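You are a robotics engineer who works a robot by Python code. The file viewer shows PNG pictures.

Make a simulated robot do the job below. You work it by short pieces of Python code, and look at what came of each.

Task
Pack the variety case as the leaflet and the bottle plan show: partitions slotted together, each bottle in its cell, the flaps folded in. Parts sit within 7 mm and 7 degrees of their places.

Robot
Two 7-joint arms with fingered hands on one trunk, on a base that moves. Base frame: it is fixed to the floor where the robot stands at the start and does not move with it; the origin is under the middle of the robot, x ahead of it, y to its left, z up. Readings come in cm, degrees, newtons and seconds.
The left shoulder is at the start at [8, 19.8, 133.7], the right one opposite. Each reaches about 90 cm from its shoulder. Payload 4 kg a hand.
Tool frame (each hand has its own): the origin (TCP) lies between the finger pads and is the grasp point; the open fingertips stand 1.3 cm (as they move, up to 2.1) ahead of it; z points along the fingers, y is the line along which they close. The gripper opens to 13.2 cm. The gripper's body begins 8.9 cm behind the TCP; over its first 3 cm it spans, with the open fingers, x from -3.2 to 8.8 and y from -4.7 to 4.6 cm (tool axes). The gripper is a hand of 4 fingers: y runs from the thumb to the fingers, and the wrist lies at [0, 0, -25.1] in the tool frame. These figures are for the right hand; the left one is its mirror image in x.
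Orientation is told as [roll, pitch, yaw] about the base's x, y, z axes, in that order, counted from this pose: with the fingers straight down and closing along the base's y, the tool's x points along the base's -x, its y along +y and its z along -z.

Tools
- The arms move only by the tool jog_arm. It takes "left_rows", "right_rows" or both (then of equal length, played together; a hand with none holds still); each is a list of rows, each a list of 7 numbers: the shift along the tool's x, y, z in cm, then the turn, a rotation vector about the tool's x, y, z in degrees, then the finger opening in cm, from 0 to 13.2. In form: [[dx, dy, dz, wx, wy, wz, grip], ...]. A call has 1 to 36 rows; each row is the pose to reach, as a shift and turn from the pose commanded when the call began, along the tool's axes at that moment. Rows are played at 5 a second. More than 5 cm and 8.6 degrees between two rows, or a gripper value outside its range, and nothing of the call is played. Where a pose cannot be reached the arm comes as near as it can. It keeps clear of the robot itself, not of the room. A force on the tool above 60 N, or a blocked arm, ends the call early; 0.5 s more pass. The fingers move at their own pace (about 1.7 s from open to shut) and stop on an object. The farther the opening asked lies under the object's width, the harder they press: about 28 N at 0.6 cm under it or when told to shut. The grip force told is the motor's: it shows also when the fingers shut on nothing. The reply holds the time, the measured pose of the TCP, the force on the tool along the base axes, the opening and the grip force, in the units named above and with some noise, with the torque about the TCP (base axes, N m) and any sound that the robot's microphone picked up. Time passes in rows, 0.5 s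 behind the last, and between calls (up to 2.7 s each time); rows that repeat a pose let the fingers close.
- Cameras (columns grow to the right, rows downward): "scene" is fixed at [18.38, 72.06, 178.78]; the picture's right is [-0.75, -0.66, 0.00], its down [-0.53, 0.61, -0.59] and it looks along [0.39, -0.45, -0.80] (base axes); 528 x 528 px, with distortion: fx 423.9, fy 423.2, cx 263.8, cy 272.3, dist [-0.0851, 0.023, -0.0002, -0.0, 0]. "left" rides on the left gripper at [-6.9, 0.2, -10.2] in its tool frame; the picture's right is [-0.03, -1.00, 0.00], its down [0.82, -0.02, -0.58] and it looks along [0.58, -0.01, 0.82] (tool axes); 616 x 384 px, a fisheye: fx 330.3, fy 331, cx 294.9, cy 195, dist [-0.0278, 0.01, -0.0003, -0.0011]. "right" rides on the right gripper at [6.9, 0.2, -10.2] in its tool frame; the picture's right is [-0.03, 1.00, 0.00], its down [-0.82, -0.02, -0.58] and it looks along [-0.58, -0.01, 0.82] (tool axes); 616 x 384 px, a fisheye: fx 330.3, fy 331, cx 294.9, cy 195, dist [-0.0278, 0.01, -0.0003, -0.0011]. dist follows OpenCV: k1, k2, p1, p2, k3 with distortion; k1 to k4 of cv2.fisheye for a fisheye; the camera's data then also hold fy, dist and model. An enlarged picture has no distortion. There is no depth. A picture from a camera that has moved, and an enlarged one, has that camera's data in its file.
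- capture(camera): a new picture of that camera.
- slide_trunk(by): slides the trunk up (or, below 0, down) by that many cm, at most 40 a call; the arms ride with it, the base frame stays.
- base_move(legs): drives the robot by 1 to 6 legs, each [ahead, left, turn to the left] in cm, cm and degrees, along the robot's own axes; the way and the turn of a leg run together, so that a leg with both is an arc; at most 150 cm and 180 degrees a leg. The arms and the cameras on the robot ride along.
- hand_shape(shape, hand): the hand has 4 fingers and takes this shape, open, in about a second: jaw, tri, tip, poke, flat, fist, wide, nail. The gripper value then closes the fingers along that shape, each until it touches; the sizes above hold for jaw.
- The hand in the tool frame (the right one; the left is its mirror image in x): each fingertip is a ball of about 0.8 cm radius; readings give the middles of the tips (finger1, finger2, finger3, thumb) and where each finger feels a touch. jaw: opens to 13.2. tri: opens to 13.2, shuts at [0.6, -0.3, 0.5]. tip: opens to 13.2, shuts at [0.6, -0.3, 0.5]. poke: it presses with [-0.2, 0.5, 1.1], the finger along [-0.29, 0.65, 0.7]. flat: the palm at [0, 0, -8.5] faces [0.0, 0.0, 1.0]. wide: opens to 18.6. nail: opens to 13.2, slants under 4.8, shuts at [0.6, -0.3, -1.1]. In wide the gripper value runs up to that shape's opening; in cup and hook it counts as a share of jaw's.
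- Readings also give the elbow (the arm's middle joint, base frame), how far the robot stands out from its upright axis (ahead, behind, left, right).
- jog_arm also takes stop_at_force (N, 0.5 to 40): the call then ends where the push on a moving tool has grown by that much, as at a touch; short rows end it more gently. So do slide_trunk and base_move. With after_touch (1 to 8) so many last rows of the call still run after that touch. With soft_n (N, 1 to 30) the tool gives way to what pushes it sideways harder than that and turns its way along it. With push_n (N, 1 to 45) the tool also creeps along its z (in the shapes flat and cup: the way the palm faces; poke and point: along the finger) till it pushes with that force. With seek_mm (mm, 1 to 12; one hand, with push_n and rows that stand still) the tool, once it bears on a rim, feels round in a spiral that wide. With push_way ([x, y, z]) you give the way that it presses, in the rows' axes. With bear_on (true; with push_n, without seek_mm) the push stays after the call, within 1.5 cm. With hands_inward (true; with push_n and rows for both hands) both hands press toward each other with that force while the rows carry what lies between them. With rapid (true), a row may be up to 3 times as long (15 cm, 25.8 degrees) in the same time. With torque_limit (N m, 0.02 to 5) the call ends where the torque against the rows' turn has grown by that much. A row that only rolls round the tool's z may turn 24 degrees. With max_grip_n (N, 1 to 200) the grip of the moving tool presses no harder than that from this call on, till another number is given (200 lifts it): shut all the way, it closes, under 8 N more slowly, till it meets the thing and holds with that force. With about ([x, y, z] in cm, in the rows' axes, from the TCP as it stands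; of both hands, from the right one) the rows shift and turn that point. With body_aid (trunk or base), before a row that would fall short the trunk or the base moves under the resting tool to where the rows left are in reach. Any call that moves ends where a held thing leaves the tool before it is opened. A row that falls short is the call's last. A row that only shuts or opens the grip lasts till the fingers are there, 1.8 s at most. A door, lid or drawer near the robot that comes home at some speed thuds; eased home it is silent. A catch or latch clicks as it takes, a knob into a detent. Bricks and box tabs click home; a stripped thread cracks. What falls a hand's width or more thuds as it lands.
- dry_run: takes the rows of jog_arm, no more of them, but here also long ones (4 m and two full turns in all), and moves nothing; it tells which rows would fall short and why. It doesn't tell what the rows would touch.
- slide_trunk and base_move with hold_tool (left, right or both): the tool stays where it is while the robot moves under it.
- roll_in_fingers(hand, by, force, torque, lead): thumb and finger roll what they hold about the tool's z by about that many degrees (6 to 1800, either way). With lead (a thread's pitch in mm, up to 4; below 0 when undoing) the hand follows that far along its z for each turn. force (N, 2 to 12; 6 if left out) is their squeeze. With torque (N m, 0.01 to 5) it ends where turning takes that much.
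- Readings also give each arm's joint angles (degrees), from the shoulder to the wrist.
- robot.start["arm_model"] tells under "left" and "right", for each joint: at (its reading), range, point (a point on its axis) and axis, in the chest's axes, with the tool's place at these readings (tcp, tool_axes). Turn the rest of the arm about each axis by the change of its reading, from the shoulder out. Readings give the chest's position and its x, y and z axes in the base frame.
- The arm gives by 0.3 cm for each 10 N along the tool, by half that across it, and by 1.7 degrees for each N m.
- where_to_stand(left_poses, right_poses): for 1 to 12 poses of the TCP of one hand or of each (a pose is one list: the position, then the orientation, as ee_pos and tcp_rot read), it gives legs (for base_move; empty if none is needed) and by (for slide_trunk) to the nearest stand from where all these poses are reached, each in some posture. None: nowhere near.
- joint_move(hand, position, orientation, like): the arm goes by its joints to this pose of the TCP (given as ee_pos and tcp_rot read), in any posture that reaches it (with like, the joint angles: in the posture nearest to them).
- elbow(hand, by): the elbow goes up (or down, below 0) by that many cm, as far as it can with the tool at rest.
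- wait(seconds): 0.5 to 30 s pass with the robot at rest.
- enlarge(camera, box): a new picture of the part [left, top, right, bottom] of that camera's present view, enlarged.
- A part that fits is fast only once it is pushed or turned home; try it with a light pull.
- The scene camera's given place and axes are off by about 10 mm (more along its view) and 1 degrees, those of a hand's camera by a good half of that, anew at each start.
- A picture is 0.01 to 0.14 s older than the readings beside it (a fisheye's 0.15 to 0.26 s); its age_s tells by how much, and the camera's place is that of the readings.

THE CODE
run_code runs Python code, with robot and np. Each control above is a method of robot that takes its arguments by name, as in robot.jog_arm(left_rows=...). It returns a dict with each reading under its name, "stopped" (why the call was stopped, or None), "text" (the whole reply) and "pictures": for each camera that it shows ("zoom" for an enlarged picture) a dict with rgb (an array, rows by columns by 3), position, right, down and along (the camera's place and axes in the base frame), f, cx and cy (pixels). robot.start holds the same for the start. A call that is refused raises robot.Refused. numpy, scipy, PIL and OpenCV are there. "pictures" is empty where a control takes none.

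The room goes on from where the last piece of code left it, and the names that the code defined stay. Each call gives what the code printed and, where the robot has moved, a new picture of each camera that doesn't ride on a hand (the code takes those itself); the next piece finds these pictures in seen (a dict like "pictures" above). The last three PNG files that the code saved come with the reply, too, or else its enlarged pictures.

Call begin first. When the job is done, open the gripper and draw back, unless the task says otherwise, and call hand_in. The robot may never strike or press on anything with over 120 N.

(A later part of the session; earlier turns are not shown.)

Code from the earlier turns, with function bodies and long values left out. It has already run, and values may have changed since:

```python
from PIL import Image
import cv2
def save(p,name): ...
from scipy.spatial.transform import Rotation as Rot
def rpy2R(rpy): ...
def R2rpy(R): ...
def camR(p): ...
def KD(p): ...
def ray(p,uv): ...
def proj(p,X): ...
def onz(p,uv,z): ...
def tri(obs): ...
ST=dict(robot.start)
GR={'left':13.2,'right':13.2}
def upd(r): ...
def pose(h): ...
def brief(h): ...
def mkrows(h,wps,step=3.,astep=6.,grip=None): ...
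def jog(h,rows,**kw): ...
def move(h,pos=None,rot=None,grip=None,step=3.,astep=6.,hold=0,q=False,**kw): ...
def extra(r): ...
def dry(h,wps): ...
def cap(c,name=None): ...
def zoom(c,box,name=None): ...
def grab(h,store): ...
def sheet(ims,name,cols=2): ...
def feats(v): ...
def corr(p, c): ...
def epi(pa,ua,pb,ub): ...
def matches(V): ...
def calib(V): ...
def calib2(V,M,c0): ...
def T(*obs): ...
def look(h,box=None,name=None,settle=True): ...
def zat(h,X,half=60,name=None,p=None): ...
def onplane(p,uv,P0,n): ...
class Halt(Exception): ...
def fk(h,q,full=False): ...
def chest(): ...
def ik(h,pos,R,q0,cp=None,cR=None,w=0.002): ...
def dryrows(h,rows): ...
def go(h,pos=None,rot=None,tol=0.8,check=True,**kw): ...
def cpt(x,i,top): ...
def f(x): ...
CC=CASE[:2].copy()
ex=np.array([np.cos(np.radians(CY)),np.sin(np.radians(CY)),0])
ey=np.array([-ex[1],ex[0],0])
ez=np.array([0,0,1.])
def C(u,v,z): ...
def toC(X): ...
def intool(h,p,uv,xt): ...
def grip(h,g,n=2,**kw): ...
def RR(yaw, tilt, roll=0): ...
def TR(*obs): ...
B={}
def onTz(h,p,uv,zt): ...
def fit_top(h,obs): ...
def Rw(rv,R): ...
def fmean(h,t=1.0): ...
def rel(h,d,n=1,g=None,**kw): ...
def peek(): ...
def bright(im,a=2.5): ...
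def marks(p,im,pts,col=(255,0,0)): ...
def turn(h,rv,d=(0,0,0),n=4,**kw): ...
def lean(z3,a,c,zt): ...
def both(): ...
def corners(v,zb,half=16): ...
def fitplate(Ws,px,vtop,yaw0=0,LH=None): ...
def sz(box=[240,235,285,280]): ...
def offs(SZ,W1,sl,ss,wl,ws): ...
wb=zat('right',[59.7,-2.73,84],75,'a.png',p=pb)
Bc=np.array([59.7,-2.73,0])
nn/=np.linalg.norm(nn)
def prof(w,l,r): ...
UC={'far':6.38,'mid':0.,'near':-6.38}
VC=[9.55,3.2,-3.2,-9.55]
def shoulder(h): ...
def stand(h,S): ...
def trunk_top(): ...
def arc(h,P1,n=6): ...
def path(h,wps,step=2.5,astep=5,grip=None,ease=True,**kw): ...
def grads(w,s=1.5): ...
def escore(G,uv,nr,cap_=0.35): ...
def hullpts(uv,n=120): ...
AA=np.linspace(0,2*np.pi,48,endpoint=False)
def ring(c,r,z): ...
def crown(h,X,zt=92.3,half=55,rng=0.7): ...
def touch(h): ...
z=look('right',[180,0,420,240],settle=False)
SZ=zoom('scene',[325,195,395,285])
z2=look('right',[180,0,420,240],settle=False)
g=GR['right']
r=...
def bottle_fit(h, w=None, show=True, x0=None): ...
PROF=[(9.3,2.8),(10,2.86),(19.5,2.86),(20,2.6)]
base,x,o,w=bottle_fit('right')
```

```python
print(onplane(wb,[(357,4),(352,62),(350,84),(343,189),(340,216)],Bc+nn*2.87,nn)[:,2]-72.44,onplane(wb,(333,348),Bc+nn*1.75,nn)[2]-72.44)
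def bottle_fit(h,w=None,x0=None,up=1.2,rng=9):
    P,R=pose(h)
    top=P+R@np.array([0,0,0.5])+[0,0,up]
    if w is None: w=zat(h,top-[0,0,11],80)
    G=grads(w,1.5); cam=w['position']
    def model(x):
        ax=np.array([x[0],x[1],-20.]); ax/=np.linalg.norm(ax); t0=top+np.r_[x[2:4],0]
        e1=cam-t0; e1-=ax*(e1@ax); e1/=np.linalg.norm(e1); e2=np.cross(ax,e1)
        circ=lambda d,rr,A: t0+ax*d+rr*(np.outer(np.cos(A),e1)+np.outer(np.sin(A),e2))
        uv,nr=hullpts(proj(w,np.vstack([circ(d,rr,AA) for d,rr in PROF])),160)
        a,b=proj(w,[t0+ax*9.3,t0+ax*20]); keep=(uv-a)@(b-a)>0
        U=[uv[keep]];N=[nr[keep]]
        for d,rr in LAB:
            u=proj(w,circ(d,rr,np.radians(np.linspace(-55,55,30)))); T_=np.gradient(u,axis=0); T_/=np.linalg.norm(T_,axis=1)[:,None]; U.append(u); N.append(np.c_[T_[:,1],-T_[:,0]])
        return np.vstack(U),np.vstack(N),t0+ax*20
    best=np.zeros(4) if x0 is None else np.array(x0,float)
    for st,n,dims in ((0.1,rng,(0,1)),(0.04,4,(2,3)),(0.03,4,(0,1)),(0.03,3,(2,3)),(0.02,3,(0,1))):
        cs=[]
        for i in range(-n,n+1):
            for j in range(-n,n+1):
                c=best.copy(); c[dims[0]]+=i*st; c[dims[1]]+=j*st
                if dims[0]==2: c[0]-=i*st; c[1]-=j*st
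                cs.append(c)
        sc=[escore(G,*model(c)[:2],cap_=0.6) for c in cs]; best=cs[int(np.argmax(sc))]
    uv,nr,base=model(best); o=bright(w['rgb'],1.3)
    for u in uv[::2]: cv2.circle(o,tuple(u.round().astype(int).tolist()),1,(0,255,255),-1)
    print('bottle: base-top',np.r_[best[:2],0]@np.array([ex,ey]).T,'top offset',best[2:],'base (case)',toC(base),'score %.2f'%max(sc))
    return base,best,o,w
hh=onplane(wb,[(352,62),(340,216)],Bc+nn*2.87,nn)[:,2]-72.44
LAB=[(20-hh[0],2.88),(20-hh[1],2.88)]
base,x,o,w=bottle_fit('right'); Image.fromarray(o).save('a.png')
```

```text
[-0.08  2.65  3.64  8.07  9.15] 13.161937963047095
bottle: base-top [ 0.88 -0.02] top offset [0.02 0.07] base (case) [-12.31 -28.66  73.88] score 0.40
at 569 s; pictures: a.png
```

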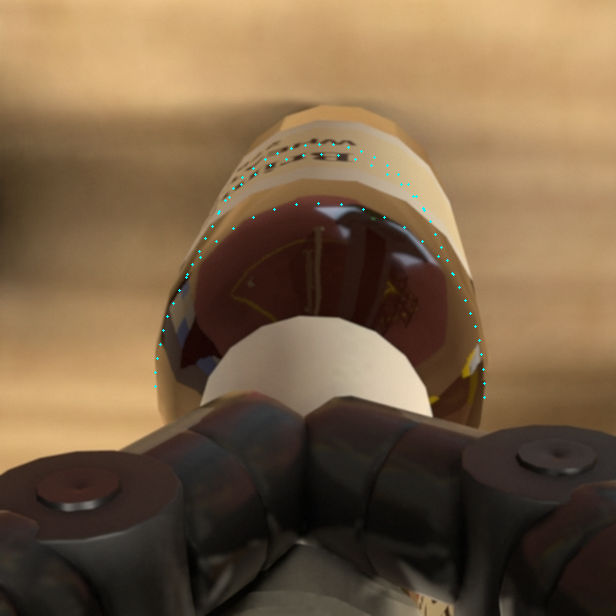

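```python
LAB=[(20-2.65,2.88),(20-9.15,2.88),(20-13.16,1.77)]
base,x,o,w=bottle_fit('right',rng=5); Image.fromarray(o).save('a.png')
```

```text
bottle: base-top [0.04 0.47] top offset [ 0.07 -0.13] base (case) [-13.09 -28.36  73.87] score 0.49
at 569 s; pictures: a.png
```

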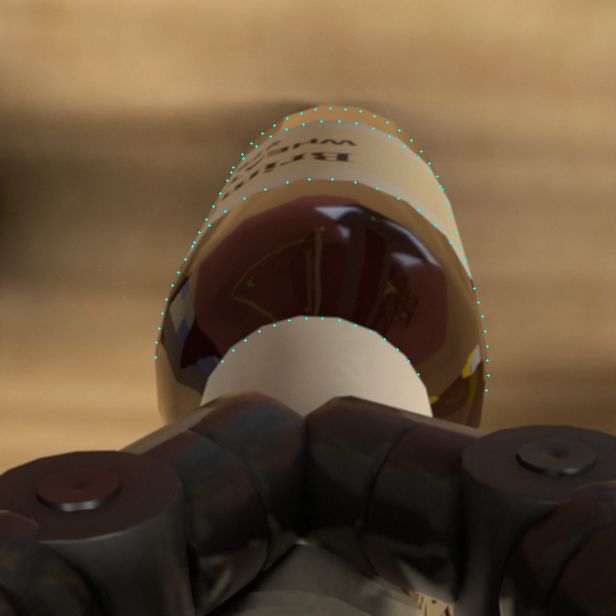

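```python
def grid_fit(w,cu,cv,R_=8,zoff=0):
    G=grads(w,1.2); U=[];D=[]
    t=np.linspace(-R_,R_,60)
    for u in (3.19,-3.19):
        for s in (-.15,.15):
            v=cv+t; v=v[(abs(v)<12.3)&(np.abs((v+3.185)%6.37-3.185)>1.0)]
            if abs(u-cu)<R_: U+=[(u+s,a,91.4) for a in v]; D+=[(0,1,0)]*len(v)
    for v in (-6.37,0,6.37):
        for s in (-.15,.15):
            u=cu+t; u=u[abs(u)<9.2]
            if abs(v-cv)<R_+2: U+=[(a,v+s,91.4) for a in u]; D+=[(1,0,0)]*len(u)
    U=np.array(U);D=np.array(D,float); M=np.array([ex,ey,ez]); X=U@M+np.r_[CC,0]+[0,0,zoff]; D=D@M
    uv0=proj(w,X); T_=proj(w,X+D*.1)-uv0; T_/=np.linalg.norm(T_,axis=1)[:,None]; nr=np.c_[T_[:,1],-T_[:,0]]
    Ju=proj(w,X+ex*.1)-uv0; Jv=proj(w,X+ey*.1)-uv0
    gs=np.arange(-.6,.601,.03); sc=np.array([[escore(G,uv0+Ju*a*10+Jv*b*10,nr,cap_=1.5) for b in gs] for a in gs])
    i,j=np.unravel_index(sc.argmax(),sc.shape); d=np.array([gs[i],gs[j]])
    print('grid offset',d,'score %.2f'%sc.max())
    return d,uv0+Ju*d[0]*10+Jv*d[1]*10
def assess(h,cu,cv,up=1.2,name='a.png',x0=None,rng=6):
    upd(robot.wait(seconds=0.6))
    base,x,o,w=bottle_fit(h,up=up,rng=rng,x0=x0)
    wg=zat(h,C(cu,cv,91.4),95); d,uv=grid_fit(wg,cu,cv)
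    og=bright(wg['rgb'],1.6)
    for u in uv[::3]: cv2.circle(og,tuple(u.round().astype(int).tolist()),1,(255,0,255),-1)
    err=toC(base)[:2]-np.array([cu,cv])-d; tilt=np.r_[x[:2],0]@np.array([ex,ey]).T
    print('base error',err,'base z %.2f'%base[2],'tilt',tilt)
    sheet([cv2.resize(i,(462,462),interpolation=cv2.INTER_AREA) for i in (o,og)],name)
    return err,tilt,base[2]
h='right'; cu,cv=UC['near'],VC[1]
P=pose(h)[0]; Rb=rpy2R([0,0,-3.36])
path(h,[(P+[0,0,10],Rb),(P+[2.5,-0.8,22.9],Rb)],step=2)
path(h,[(p,Rb) for p in arc(h,C(cu+0.8,cv,116.2))],step=2.2); brief(h)
err,tilt,zb=assess(h,cu,cv)
```

```text
right pos [ 59.18  23.72 116.09] rot [ 0.1  0.  -2.9] F [-0.4 -1.  -4.5] M [0.02 0.   0.  ] w 0.0 g 20.1 J [-17, 28, 64, 21, 119, 149, 49] stop None t 577.3
bottle: base-top [-0.02  0.29] top offset [ 0.   -0.04] base (case) [-5.79  3.41 96.83] score 0.56
grid offset [ 0.18 -0.15] score 0.91
base error [0.41 0.36] base z 96.83 tilt [-0.02  0.29]
at 578 s; pictures: scene, a.png
```

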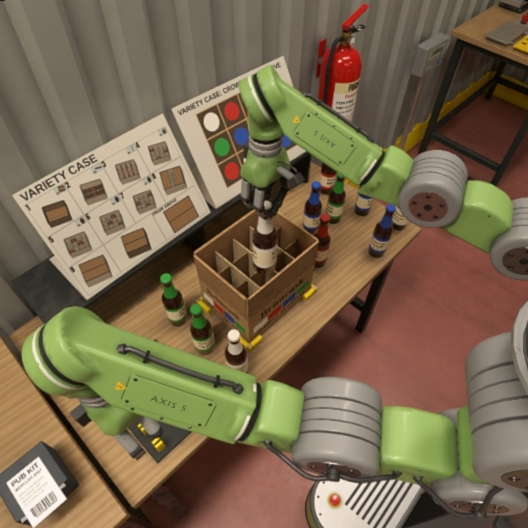

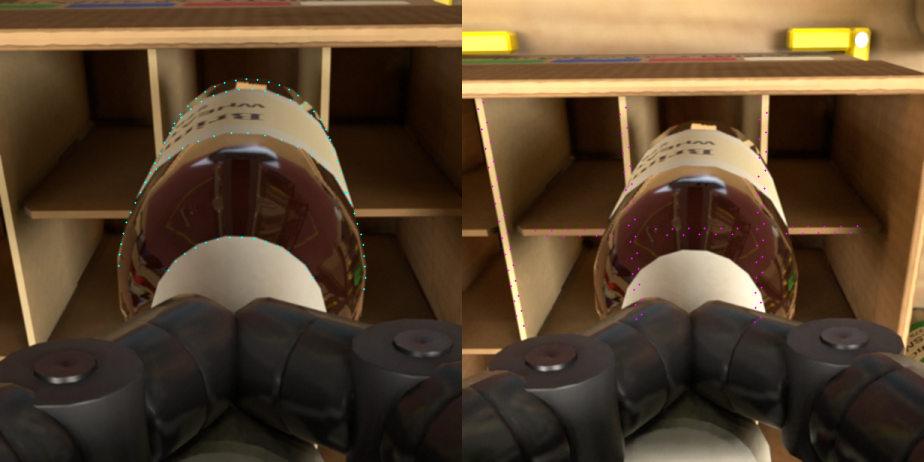

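```python
def correct(h,err,tilt,keep=(0,0),dz=0,n=4,gain=1.0,**kw):
    rv=np.degrees((ey*tilt[0]-ex*tilt[1])/19.)*gain
    e=np.array(err)-np.array(tilt)*gain-np.array(keep)
    return turn(h,rv,-ex*e[0]-ey*e[1]+ez*dz,n=n,**kw)
correct(h,err,tilt,keep=(0.35,0))
r=rel(h,[0,0,92.2-zb],10,stop_at_force=2.5)
err,tilt,zb=assess(h,cu,cv)
```

```text
bottle: base-top [-0.09 -0.09] top offset [ 0.01 -0.07] base (case) [-5.99  3.04 92.33] score 0.54
grid offset [ 0.24 -0.09] score 0.76
base error [ 0.15 -0.07] base z 92.33 tilt [-0.09 -0.09]
at 582 s; pictures: scene, a.png
```

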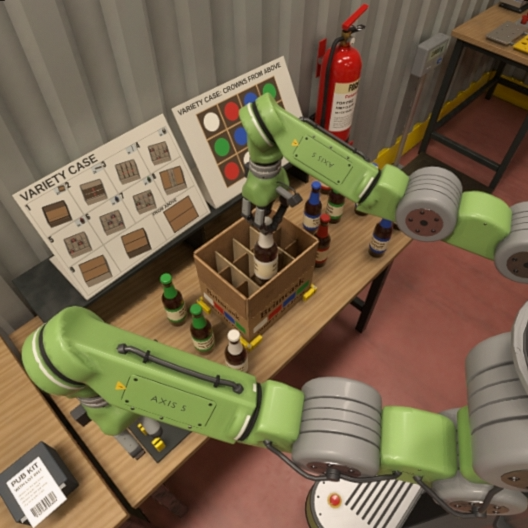

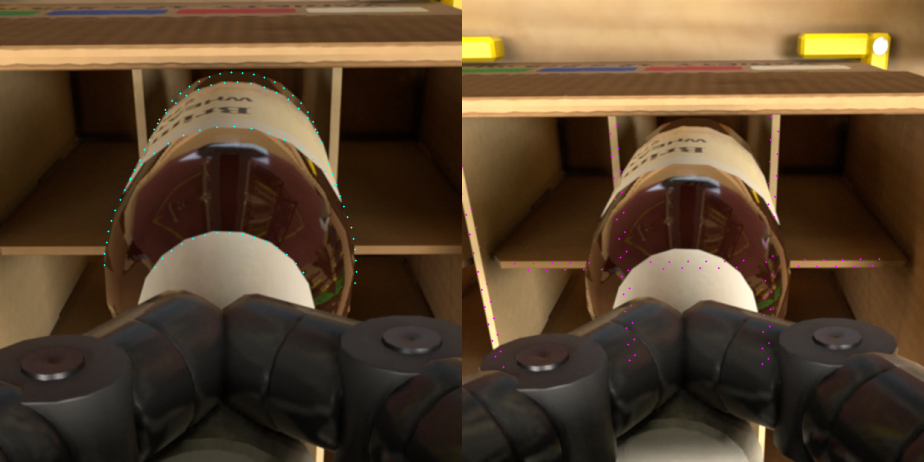

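```python
def lower(h,zend,zb,f=2.5):
    # zend: TCP height expected at the floor
    r=rel(h,[0,0,-2.5],10,stop_at_force=f); 
    if r['stopped']: fmean(h,0.7); return False
    z=pose(h)[0][2]
    r=rel(h,[0,0,zend+1.5-z],30,stop_at_force=f+1); fmean(h,0.5)
    if r['stopped']: return False
    r=rel(h,[0,0,-2.4],16,stop_at_force=f); fmean(h,0.7)
    return bool(r['stopped'])
rel(h,-ex*err[0]*.7-ey*err[1]*.7,2)
print(lower(h,pose(h)[0][2]-(zb-72.6),zb)); touch(h)
z=look(h,[150,20,450,320],settle=False); SZ=zoom('scene',[225,220,305,300]); sheet([z['rgb'][::4,::4].repeat(1,0) if False else cv2.resize(z['rgb'],(462,462)),cv2.resize(SZ['rgb'],(462,462))],'a.png')
```

```text
mean F(case axes) [-0.82  0.35 -4.2 ] M [-0.03 -0.04  0.01] tcp [-6.04  3.18 93.23] [-0.7  0.1 -2.8]
right joints allow a turn about the tool's z of: [100.0, -250.0]
stops so far: 2
stopped in row 9 (right hand): the force on the tool changed by as much as was asked; the commanded pose now lies on the row's line, as far along as the tool got
mean F(case axes) [ 0.21 -0.09 -4.4 ] M [0. 0. 0.] tcp [-5.96  3.17 92.48] [-0.7  0.1 -2.8]
True
['right_width: 0.0', 'right_fingertips: [[1.75, 0.54, 0.51], [-1.87, 0.45, 0.47], [-1.8, -0.68, 0.61], [1.89, -0.42, 0.35]]']
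at 595 s; pictures: scene, a.png
```

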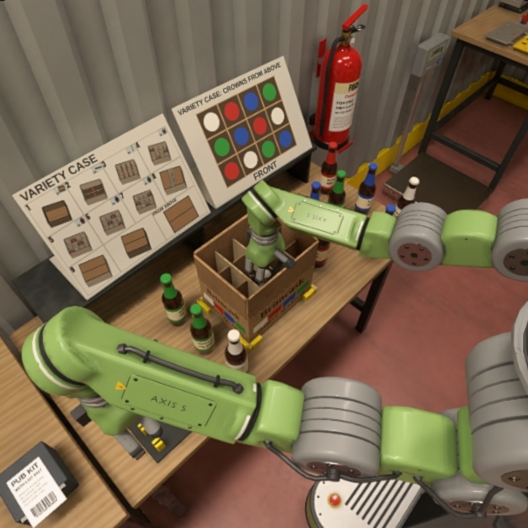

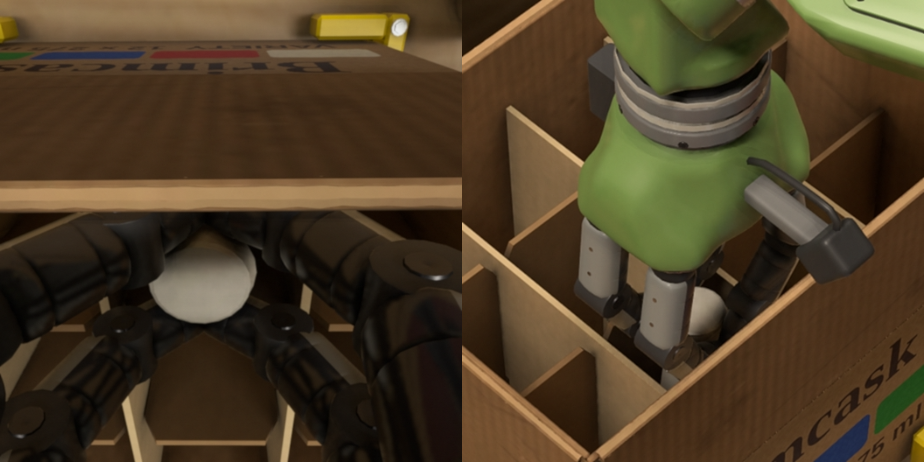

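```python
def seat(h,maxn=5):
    for k in range(maxn):
        rel(h,[0,0,-0.15],2); upd(robot.wait(seconds=0.5)); F=ST[h+'_ft_force'][2]
        if F>-1.5: break
    print('seated z %.2f F %.1f'%(pose(h)[0][2],F)); return F
def release(h,g=2.2):
    r=jog(h,[[0,0,0,0,0,0,float(x)] for x in np.linspace(0.4,g,6)]+[[0,0,0,0,0,0,g]]); 
    if 'sound' in r['text'] or r['stopped']: print(extra(r))
    fmean(h,0.5)
    r=rel(h,[0,0,3],8,stop_at_force=3)
    if r['stopped']: raise Halt('caught')
    rel(h,[0,0,8],4)
seat(h); release(h)
upd(robot.wait(seconds=0.5))
c,o=crown(h,C(cu,cv,0),zt=92.6); print(toC([*c,0])); Image.fromarray(o).save('a.png')
```

```text
seated z 92.26 F 0.7
mean F(case axes) [ 0.64 -0.66 -1.  ] M [-0.02  0.01  0.  ] tcp [-6.06  3.11 92.86] [-0.7  0.1 -3. ]
crown [58.89 23.62] vs [58.59 23.8 ] score 0.34
[-6.07  3.04  0.  ]
at 608 s; pictures: scene, a.png
```

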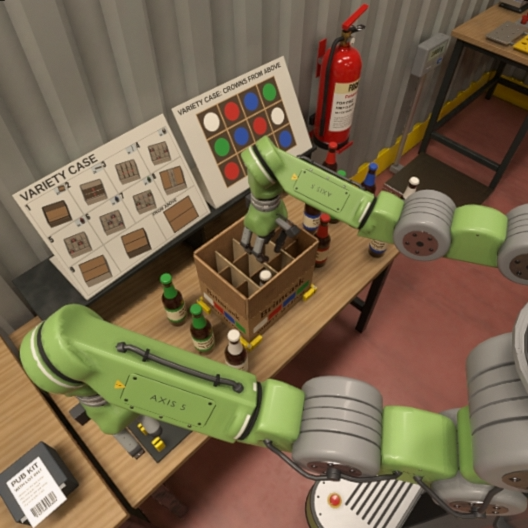

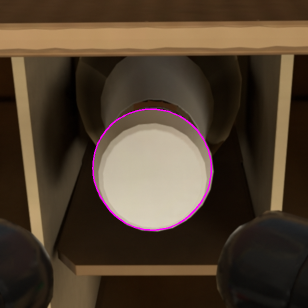

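```python
def cellxy(row,i): return UC[row],VC[i]
def best_stand(h,Pk,Pc,lo=47.5,hi=53.5,xmax=23):
    S0=shoulder(h)[:2]; best=None
    for x in np.arange(-5,xmax+.1,.5):
        for y in np.arange(-30,75,.5):
            S=np.array([x,y]); r=[np.linalg.norm(np.array(p[:2])-S) for p in (Pk,Pc)]
            c=sum(max(0,lo-a,a-hi) for a in r)*20+np.linalg.norm(S-S0)
            if best is None or c<best[0]: best=(c,S,r)
    print('stand',best[1],np.round(best[2],1)); return best[1]
def pick(h,key,Rg,zc=91.1,open_=4.0,gN=20):
    # zc: height of the fingertips' middles; hover over the bottle, fit its crown, close on the neck, lift a little
    X=B[key]; off=-Rg@np.array([0,0,0.5])
    P=pose(h)[0]; tgt=np.r_[X[:2],103.]+off
    path(h,[(p,None) for p in arc(h,tgt)[:-1]][:0]+[(tgt,Rg)],step=3,astep=7,grip=open_)
    go(h,np.r_[X[:2],96.5]+off,Rg,q=True); upd(robot.wait(seconds=0.4))
    c,o=crown(h,X,rng=1.0 if key=='W_end' else 0.7); Image.fromarray(o).save('b.png')
    assert np.linalg.norm(c-X[:2])<1.2
    go(h,np.r_[c,zc]+off,Rg,step=1,stop_at_force=4,q=True)
    e=np.r_[c,zc]+off-pose(h)[0]
    if np.linalg.norm(e)>0.15: rel(h,e,2)
    jog(h,[[0,0,0,0,0,0,0]]*3,max_grip_n=gN); brief(h)
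    rel(h,[0,0,1.5],8); F=fmean(h,1.0); touch(h)
    assert -6.5<F[2]<-3, 'not held'
def carry(h,cu,cv,Rg,up=1.2,ztcp=116.2):
    P=pose(h)[0]; off=-Rg@np.array([0,0,0.5])-[0,0,.5]
    keep=np.array([-0.8*np.sign(cu) if abs(cu)>5 else 0,-0.8*np.sign(cv) if abs(cv)>8 else 0])
    path(h,[(np.r_[P[:2],ztcp],None)],step=2)
    W=arc(h,C(cu+keep[0],cv+keep[1],ztcp)+off); Ra=pose(h)[1]; rv=Rot.from_matrix(Rg@Ra.T).as_rotvec()
    path(h,[(p,Rot.from_rotvec(rv*(i+1)/len(W)).as_matrix()@Ra) for i,p in enumerate(W)],step=2.2,astep=4); brief(h)
    err,tilt,zb=assess(h,cu,cv,up,name='c.png')
    assert np.abs(err-keep).max()<1.0 and zb>96
    correct(h,err,tilt,keep=keep*0.5)
    r=rel(h,[0,0,92.3-zb],10,stop_at_force=2.5); assert not r['stopped']
    return assess(h,cu,cv,up)
h='right'; cu,cv=cellxy('mid',3); Rg=rpy2R([0,0,86.64])
go(h,[56,0,105],[0,0,40])
trunk_top(); stand(h,best_stand(h,B['W_end'],C(cu,cv,0)))
pick(h,'W_end',Rg)
```

```text
right pos [ 56.02  -0.03 105.08] rot [ 0.1  0.  39.7] F [ 0.1 -0.4  0.4] M [ 0.02  0.01 -0.02] w 2.21 g 0.1 J [9, 6, 70, 30, 131, 133, -8] stop None t 611.0
stand [11.5  4. ] [53.3 53.1]
base [3.66, 23.47, -0.1] shoulder [ 12.32   3.42 143.27] None
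Traceback (most recent call last):
  File "code114", line 38, in <module>
    pick(h,'W_end',Rg)
    ~~~~^^^^^^^^^^^^^^
  File "code114", line 15, in pick
    go(h,np.r_[X[:2],96.5]+off,Rg,q=True); upd(robot.wait(seconds=0.4))
                                               ~~~~~~~~~~^^^^^^^^^^^^^
Refused: 0.4 is not a number from 0.5 to 30
at 617 s; pictures: scene
```

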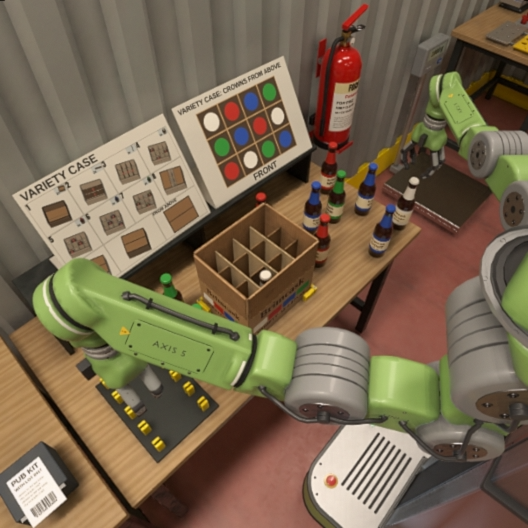

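```python
brief(h); upd(robot.wait(seconds=0.5))
c,o=crown(h,B['W_end'],rng=1.2,half=70); Image.fromarray(o).save('b.png')
```

```text
right pos [ 48.47 -34.24  97.06] rot [ 0.3  0.1 86.5] F [ 0.7 -0.2  0.4] M [-0.02  0.01  0.02] w 3.99 g 0.1 J [46, 18, 54, 18, 144, 110, -78] stop None t 616.8
crown [ 48.53 -34.1 ] vs [ 48.6 -34.2] score 0.34
at 617 s; pictures: scene, b.png
```

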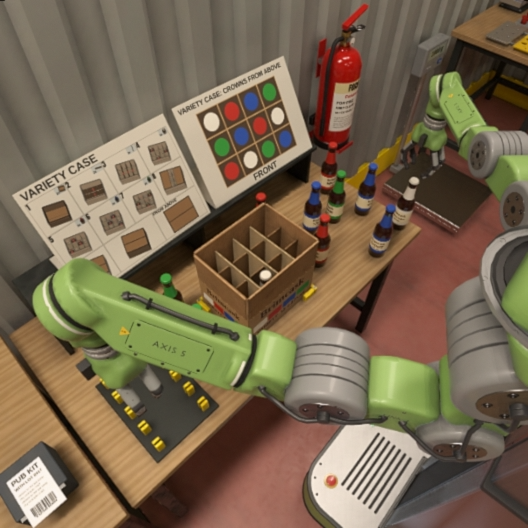

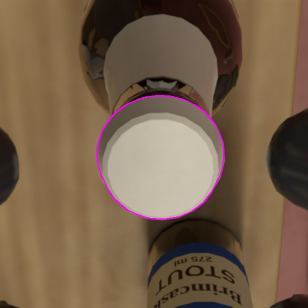

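```python
def pick(h,key,Rg,zc=91.1,open_=4.0,gN=20,approach=True):
    X=B[key]; off=-Rg@np.array([0,0,0.5])
    if approach:
        path(h,[(np.r_[X[:2],103.]+off,Rg)],step=3,astep=7,grip=open_)
        go(h,np.r_[X[:2],96.5]+off,Rg,q=True)
    upd(robot.wait(seconds=0.5))
    c,o=crown(h,X); Image.fromarray(o).save('b.png')
    assert np.linalg.norm(c-X[:2])<0.7
    go(h,np.r_[c,zc]+off,Rg,step=1,stop_at_force=4,q=True)
    e=np.r_[c,zc]+off-pose(h)[0]
    if np.linalg.norm(e)>0.15: rel(h,e,2)
    jog(h,[[0,0,0,0,0,0,0]]*3,max_grip_n=gN); brief(h)
    rel(h,[0,0,1.5],8); F=fmean(h,1.0); touch(h)
    assert -6.5<F[2]<-3, 'not held'
B['W_end'][:2]=c
pick(h,'W_end',Rg,approach=False)
err,tilt,zb=carry(h,cu,cv,Rg)
import os; os.remove('c.png')
```

```text
crown [ 48.53 -34.1 ] vs [ 48.53 -34.1 ] score 0.34
right pos [ 48.47 -33.99  91.54] rot [ 0.2 -0.2 86.8] F [-0.8 -0.8 -1.7] M [-0.03  0.01  0.01] w 0.0 g 19.7 J [46, 21, 44, 19, 149, 101, -74] stop None t 623.3
mean F(case axes) [ 0.68  0.44 -4.5 ] M [0.01 0.   0.01] tcp [-12.87 -55.14  93.05] [ 0.2 -0.2 86.8]
['right_width: 0.0', 'right_fingertips: [[1.75, 0.53, 0.55], [-1.8, 0.42, 0.4], [-1.75, -0.61, 0.42], [1.97, -0.39, 0.53]]']
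right pos [ 64.21  11.41 116.23] rot [-0.3  0.2 86.9] F [-1.2 -0.3 -4.4] M [-0.06  0.    0.03] w 0.0 g 20.0 J [-8, 24, 69, 22, 116, 153, -53] stop None t 636.5
bottle: base-top [0.44 0.61] top offset [0.04 0.  ] base (case) [ 0.45 -8.2  96.95] score 0.53
grid offset [0.06 0.06] score 0.63
base error [0.39 1.29] base z 96.95 tilt [0.44 0.61]
bottle: base-top [-0.12 -0.37] top offset [ 0.08 -0.04] base (case) [-0.01 -9.35 92.33] score 0.57
grid offset [ 0.03 -0.06] score 0.58
base error [-0.04  0.26] base z 92.33 tilt [-0.12 -0.37]
at 641 s; pictures: scene, b.png, a.png
```

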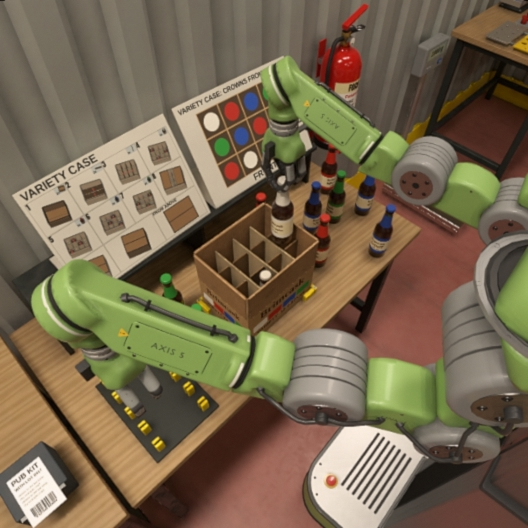

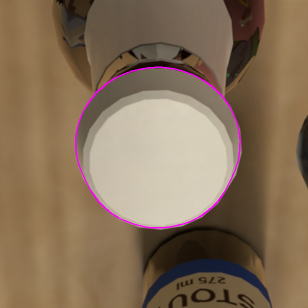

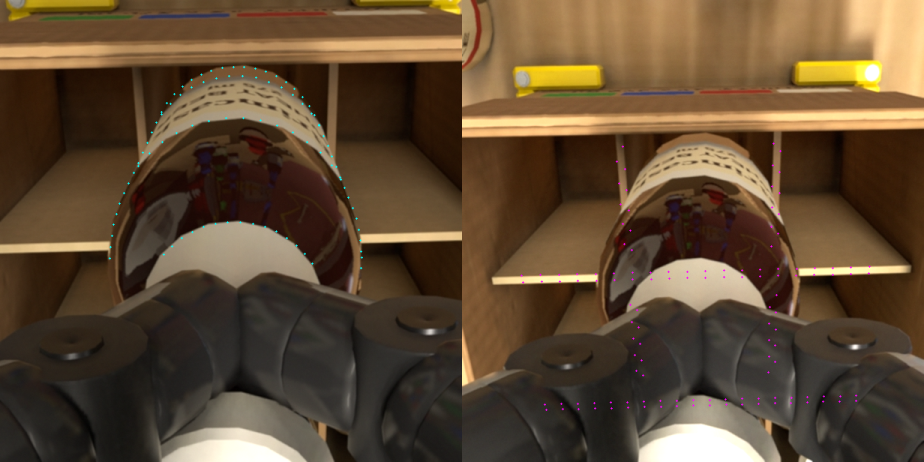

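```python
for k in range(4):
    upd(robot.wait(seconds=0.7)); bottle_fit(h,rng=6)
```

```text
bottle: base-top [-0.11 -0.35] top offset [ 0.18 -0.08] base (case) [ 0.1  -9.37 92.34] score 0.59
bottle: base-top [-0.17 -0.41] top offset [ 0.15 -0.02] base (case) [ 0.01 -9.37 92.35] score 0.59
bottle: base-top [-0.14 -0.33] top offset [ 0.12 -0.08] base (case) [ 0.01 -9.35 92.34] score 0.58
bottle: base-top [-0.17 -0.41] top offset [ 0.18 -0.01] base (case) [ 0.04 -9.36 92.34] score 0.59
at 644 s; pictures: scene, 962_zoom.png, 965_zoom.png, 968_zoom.png
```

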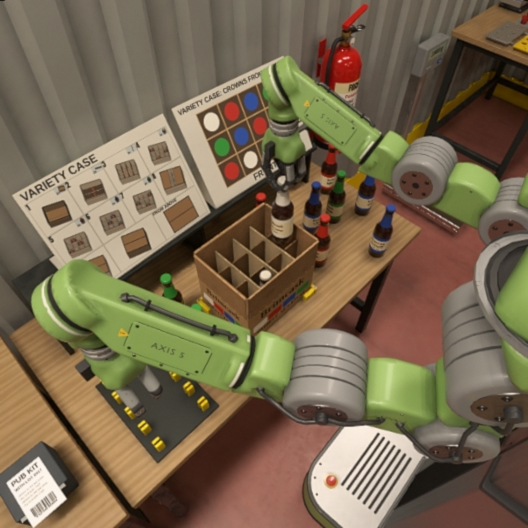

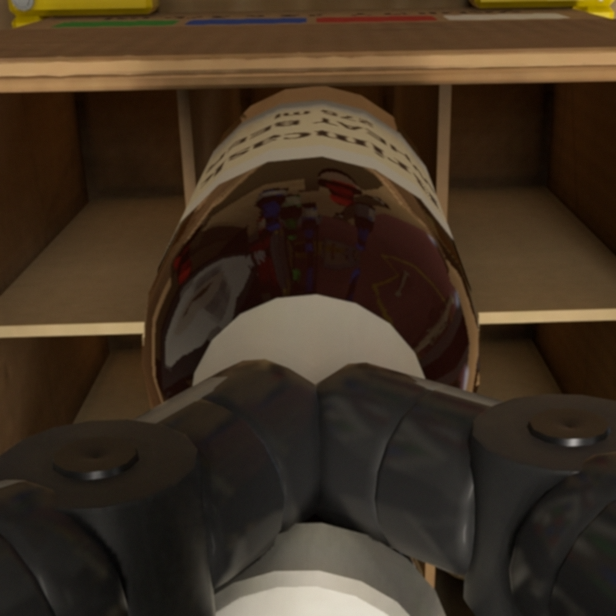

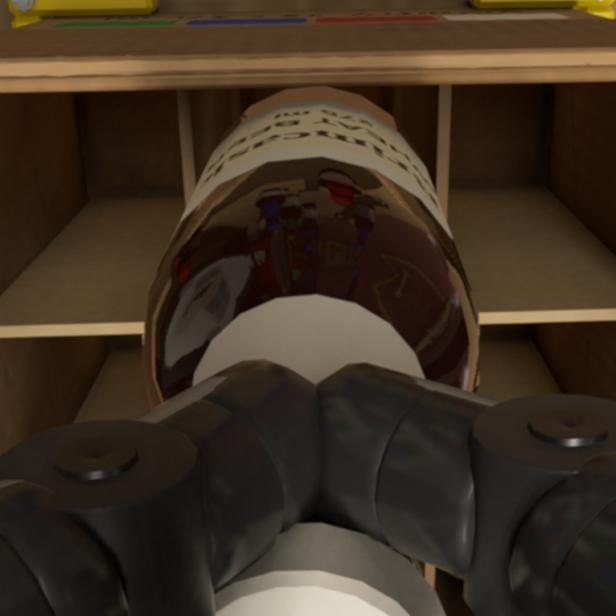

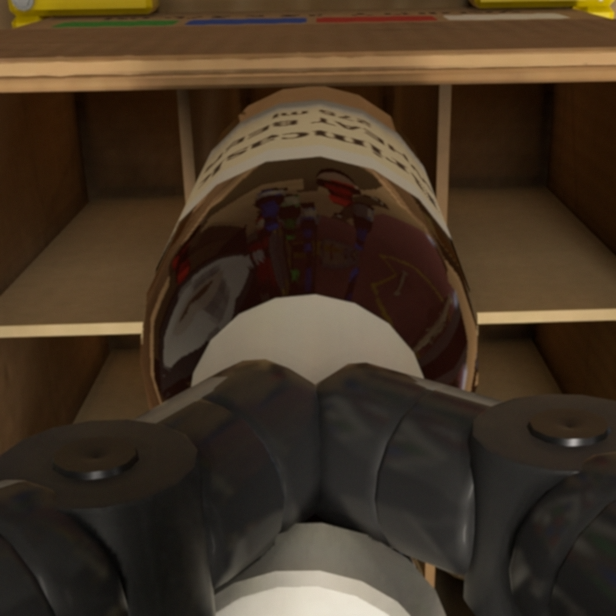

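```python
def settle_in(h,cu,cv,err,tilt,zb,up=1.2,bias=(0,0)):
    for k in range(3):
        if np.abs(err-bias).max()<0.16 and np.abs(tilt).max()<0.3: break
        correct(h,err,tilt,keep=bias,gain=0.7); upd(robot.wait(seconds=0.8)); err,tilt,zb=assess(h,cu,cv,up)
    assert np.abs(err-bias).max()<0.25
    return err,tilt,zb
def finish(h,cu,cv,err,tilt,zb,up=1.2):
    err,tilt,zb=settle_in(h,cu,cv,err,tilt,zb,up)
    zend=pose(h)[0][2]-(zb-72.9)
    ok=lower(h,zend,zb); assert ok and abs(pose(h)[0][2]-zend)<1.0, 'not down'
    seat(h); release(h); upd(robot.wait(seconds=0.5))
    c,o=crown(h,C(cu,cv,0),zt=92.6); print('in cell',toC([*c,0])[:2]-[cu,cv]); Image.fromarray(o).save('d.png')
finish(h,cu,cv,err,tilt,zb)
```

```text
bottle: base-top [-0.04 -0.14] top offset [ 0.12 -0.03] base (case) [ 0.07 -9.6  92.34] score 0.57
grid offset [ 0.   -0.06] score 0.55
base error [0.07 0.01] base z 92.34 tilt [-0.04 -0.14]
mean F(case axes) [-0.04  0.7  -5.  ] M [ 0.06 -0.01  0.01] tcp [-0.01 -9.45 93.65] [ 0.9  1.1 86.8]
right joints allow a turn about the tool's z of: [200.0, -150.0]
stops so far: 2
stopped in row 14 (right hand): the force on the tool changed by as much as was asked; the commanded pose now lies on the row's line, as far along as the tool got
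mean F(case axes) [-0.02  0.3  -3.3 ] M [ 0.01 -0.02  0.  ] tcp [ 0.1  -9.42 91.94] [ 0.9  1.1 86.8]
seated z 91.91 F -0.7
mean F(case axes) [0.96 0.76 0.5 ] M [-0.04  0.01 -0.01] tcp [ 0.08 -9.43 91.9 ] [ 0.9  1.1 86.8]
crown [64.47 10.92] vs [64.22 10.7 ] score 0.35
in cell [0.24 0.24]
at 669 s; pictures: scene, a.png, d.png
```

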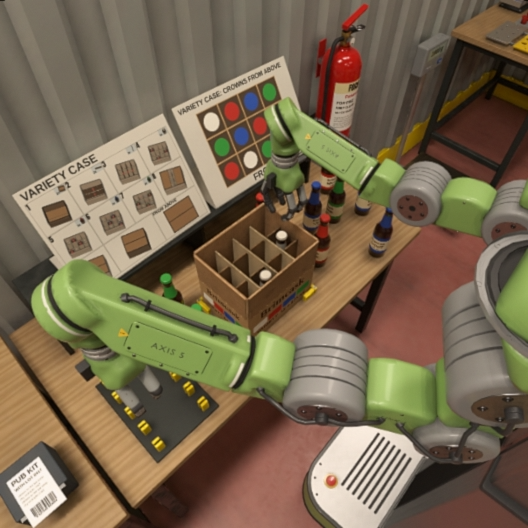

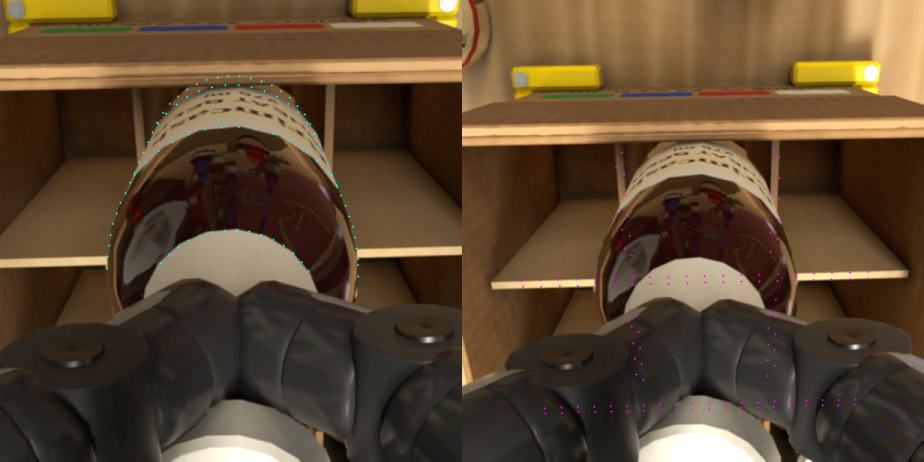

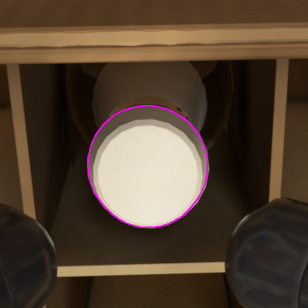

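```python
go('right',[56,-16,108],[0,0,60],q=True)
h='left'; cu,cv=cellxy('far',0); AL=25
Rg=Rw(-ey*AL,rpy2R([0,0,-93.36])); print(Rg[:,2])
trunk_top(); stand(h,[1,44])
pick(h,'W_left',Rg,zc=90.85)
base,x,o,w=bottle_fit(h,up=1.4,rng=8); SZ=zoom('scene',[195,285,285,385]); sheet([cv2.resize(o,(462,462)),cv2.resize(SZ['rgb'],(462,462))],'a.png')
```

```text
[ 0.42 -0.02 -0.91]
base [-7.06, 24.26, 0.0] shoulder [  0.31  44.   142.86] None
crown [53.41 41.05] vs [53.43 41.  ] score 0.28
left pos [53.09 41.02 91.1 ] rot [ 24.9  -0.1 -93.2] F [-1.2  0.3  0.5] M [ 0.05  0.13 -0.03] w 0.0 g 19.7 J [-3, -13, 59, 48, 24, -82, 23] stop None t 685.3
mean F(case axes) [-1.03  0.44 -3.9 ] M [0.01 0.08 0.01] tcp [-12.9   19.99  92.75] [ 25.1  -0.1 -93.3]
['left_width: 0.0', 'left_fingertips: [[-1.82, 0.67, 0.58], [1.76, 0.58, 0.4], [1.84, -0.37, 0.47], [-2.02, -0.33, 0.49]]']
bottle: base-top [ 0.75 -0.33] top offset [ 0.25 -0.02] base (case) [-11.69  19.66  73.71] score 0.38
at 688 s; pictures: scene, b.png, a.png
```

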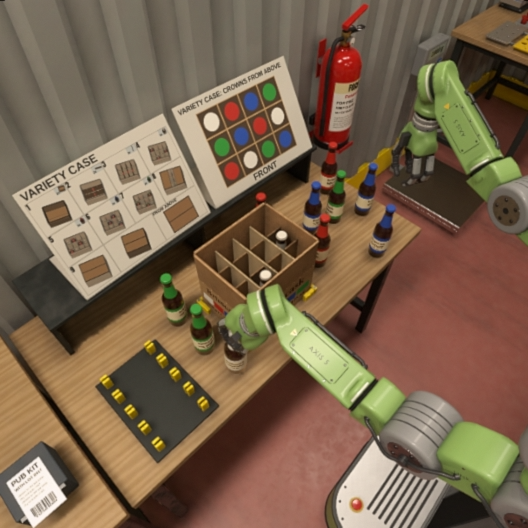

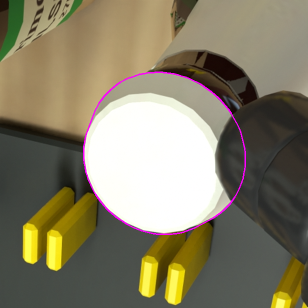

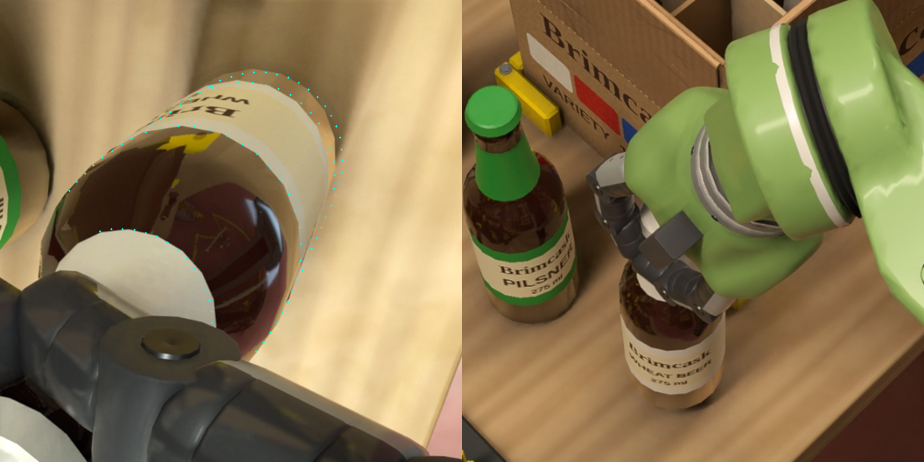

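```python
g=0.
r=jog(h,[[0,0,-1.0,0,0,0,g],[0,0,0,0,0,0,g],[-1.5,0,0,0,0,0,g],[0,0,0,0,0,0,g],[0,-1.5,0,0,0,0,g],[0,0,0,0,0,0,g],[0,0,0,0,0,0,g]]); print(extra(r))
fmean(h,3); touch(h)
base,x,o,w=bottle_fit(h,up=1.4,rng=8,x0=[0.8,0,0.1,0])
c,o2=crown(h,pose(h)[0]+Rg@[0,0,.5]+[0,0,0],zt=pose(h)[0][2]-0.45+1.4,half=60)
sheet([cv2.resize(o,(462,462)),cv2.resize(o2,(462,462))],'a.png')
```

```text
left joints allow a turn about the tool's z of: [200.0, -150.0]
stops so far: 2
mean F(case axes) [ 0.21 -0.09 -5.  ] M [-0.01  0.03  0.02] tcp [-12.92  20.02  92.67] [ 25.   -0.1 -93.2]
['left_width: 0.0', 'left_fingertips: [[-1.82, 0.67, 0.58], [1.76, 0.58, 0.4], [1.84, -0.37, 0.47], [-2.0, -0.25, 0.38]]']
bottle: base-top [ 1.23 -0.25] top offset [0.14 0.03] base (case) [-11.35  19.81  73.66] score 0.41
crown [53.41 41.31] vs [53.26 40.96] score 0.26
at 693 s; pictures: scene, a.png
```

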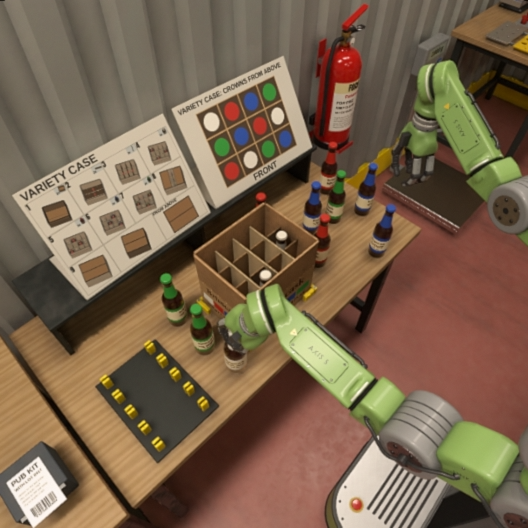

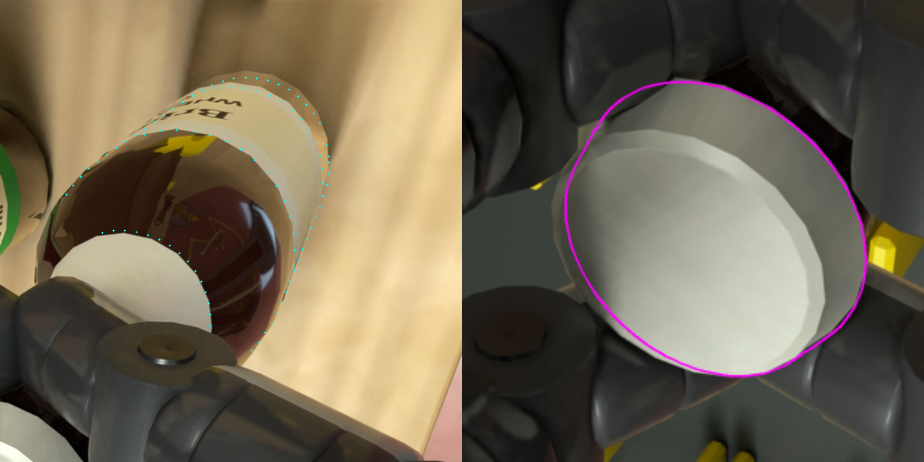

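```python
UP=1.6
P=pose(h)[0]
path(h,[(np.r_[P[:2],116.4],None)],step=2)
stand(h,[12.5,44])
keep=np.array([-0.7,-0.7]); tl=np.array([1.3,-0.35])
tgt=C(cu+keep[0]-tl[0],cv+keep[1]-tl[1],116.4)-Rg@[0,0,.5]*[1,1,0]
path(h,[(tgt,Rg)],step=2); brief(h); upd(robot.wait(seconds=1.5))
err,tilt,zb=assess(h,cu,cv,UP,x0=[1.2,-.3,0.1,0],rng=7)
```

```text
base [4.64, 24.53, 0.0] shoulder [ 12.59  44.04 140.49] None
left pos [ 69.51  29.21 116.4 ] rot [ 25.   -0.1 -93.2] F [-0.5  0.1 -4.9] M [ 0.02  0.04 -0.01] w 0.0 g 20.0 J [-17, 10, 78, 32, 34, -118, 52] stop None t 701.8
bottle: base-top [ 1.25 -0.62] top offset [-0.11 -0.06] base (case) [ 5.56  8.57 97.6 ] score 0.49
grid offset [ 0.12 -0.18] score 0.90
base error [-0.94 -0.8 ] base z 97.60 tilt [ 1.25 -0.62]
at 704 s; pictures: scene, a.png
```

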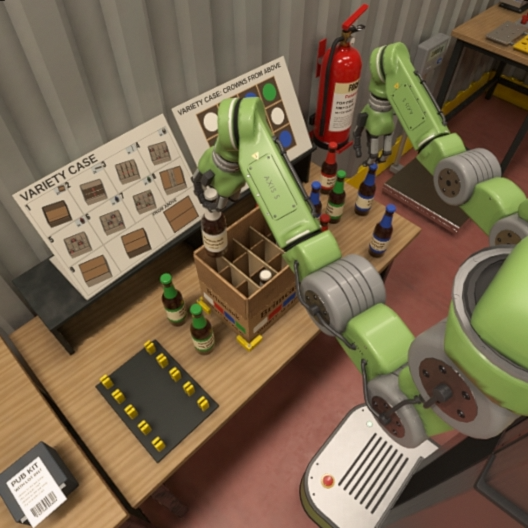

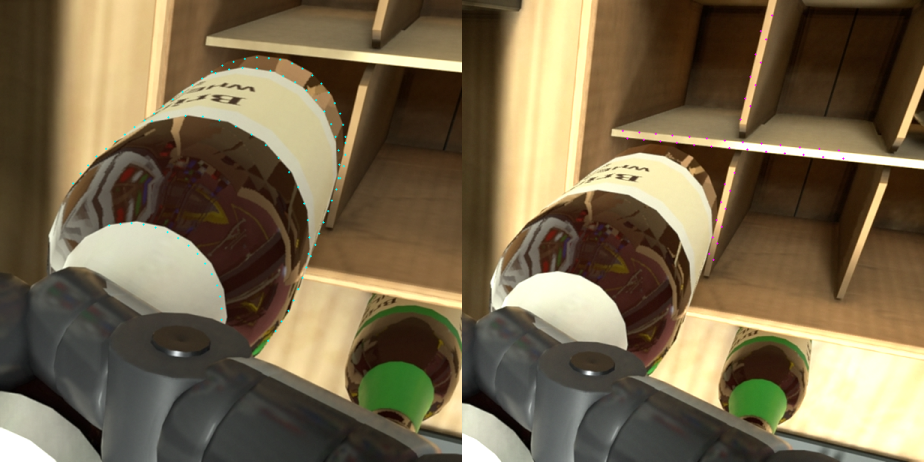

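```python
correct(h,err,np.array([0.6,-0.55]),keep=(-0.5,-0.45)); upd(robot.wait(seconds=0.8))
r=rel(h,[0,0,92.4-zb],12,stop_at_force=2.5)
err,tilt,zb=assess(h,cu,cv,UP,x0=[0.8,-.1,0,0],rng=7)
```

```text
bottle: base-top [ 1.02 -0.04] top offset [-0.12  0.  ] base (case) [ 6.32  8.98 92.56] score 0.58
grid offset [ 0.18 -0.06] score 0.82
base error [-0.24 -0.51] base z 92.56 tilt [ 1.02 -0.04]
at 709 s; pictures: scene, a.png
```

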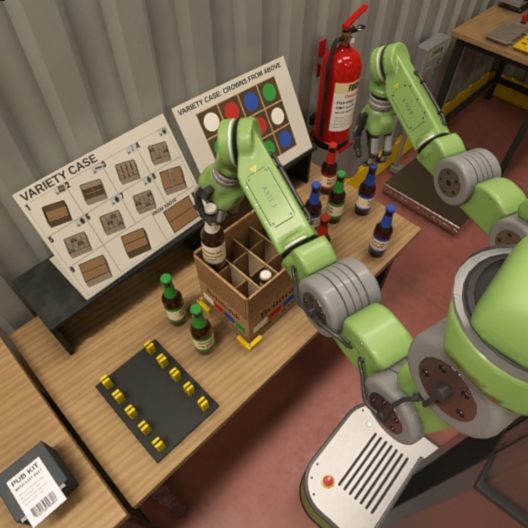

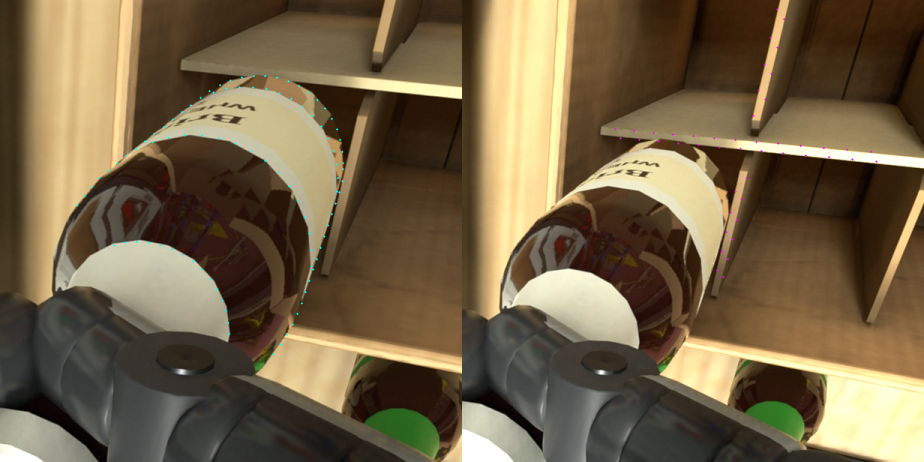

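```python
def tipc(h):
    P,R=pose(h); return P+R@np.array([0,0,.5])
rel(h,-ex*(err[0]-0.1)-ey*err[1],3); upd(robot.wait(seconds=0.6))
r=rel(h,[0,0,-3],12,stop_at_force=2.5); fmean(h,0.5); assert not r['stopped']
print(toC(tipc(h)))
r=rel(h,ex*0.8-ez*6,18,stop_at_force=3); fmean(h,0.5); assert not r['stopped']
r=rel(h,[0,0,94.5-pose(h)[0][2]],18,stop_at_force=3); fmean(h,0.5); assert not r['stopped']
print('tips',toC(tipc(h)))
z=look(h,[100,20,460,380],settle=False); SZ=zoom('scene',[185,215,275,305]); sheet([bright(z['rgb'],1.2),SZ['rgb']],'a.png')
```

```text
mean F(case axes) [ 0.5  -0.07 -4.9 ] M [0.01 0.04 0.01] tcp [  5.48   9.49 108.29] [ 23.4   1.7 -93.1]
[  5.68   9.5  107.83]
mean F(case axes) [-0.25 -0.82 -3.3 ] M [0.02 0.04 0.02] tcp [  6.24   9.53 102.37] [ 23.3   1.7 -93.2]
mean F(case axes) [-0.41  0.18 -4.5 ] M [ 0.04  0.07 -0.01] tcp [ 6.2   9.53 94.46] [ 23.3   1.7 -93.2]
tips [ 6.4   9.54 94.  ]
at 723 s; pictures: scene, a.png
```

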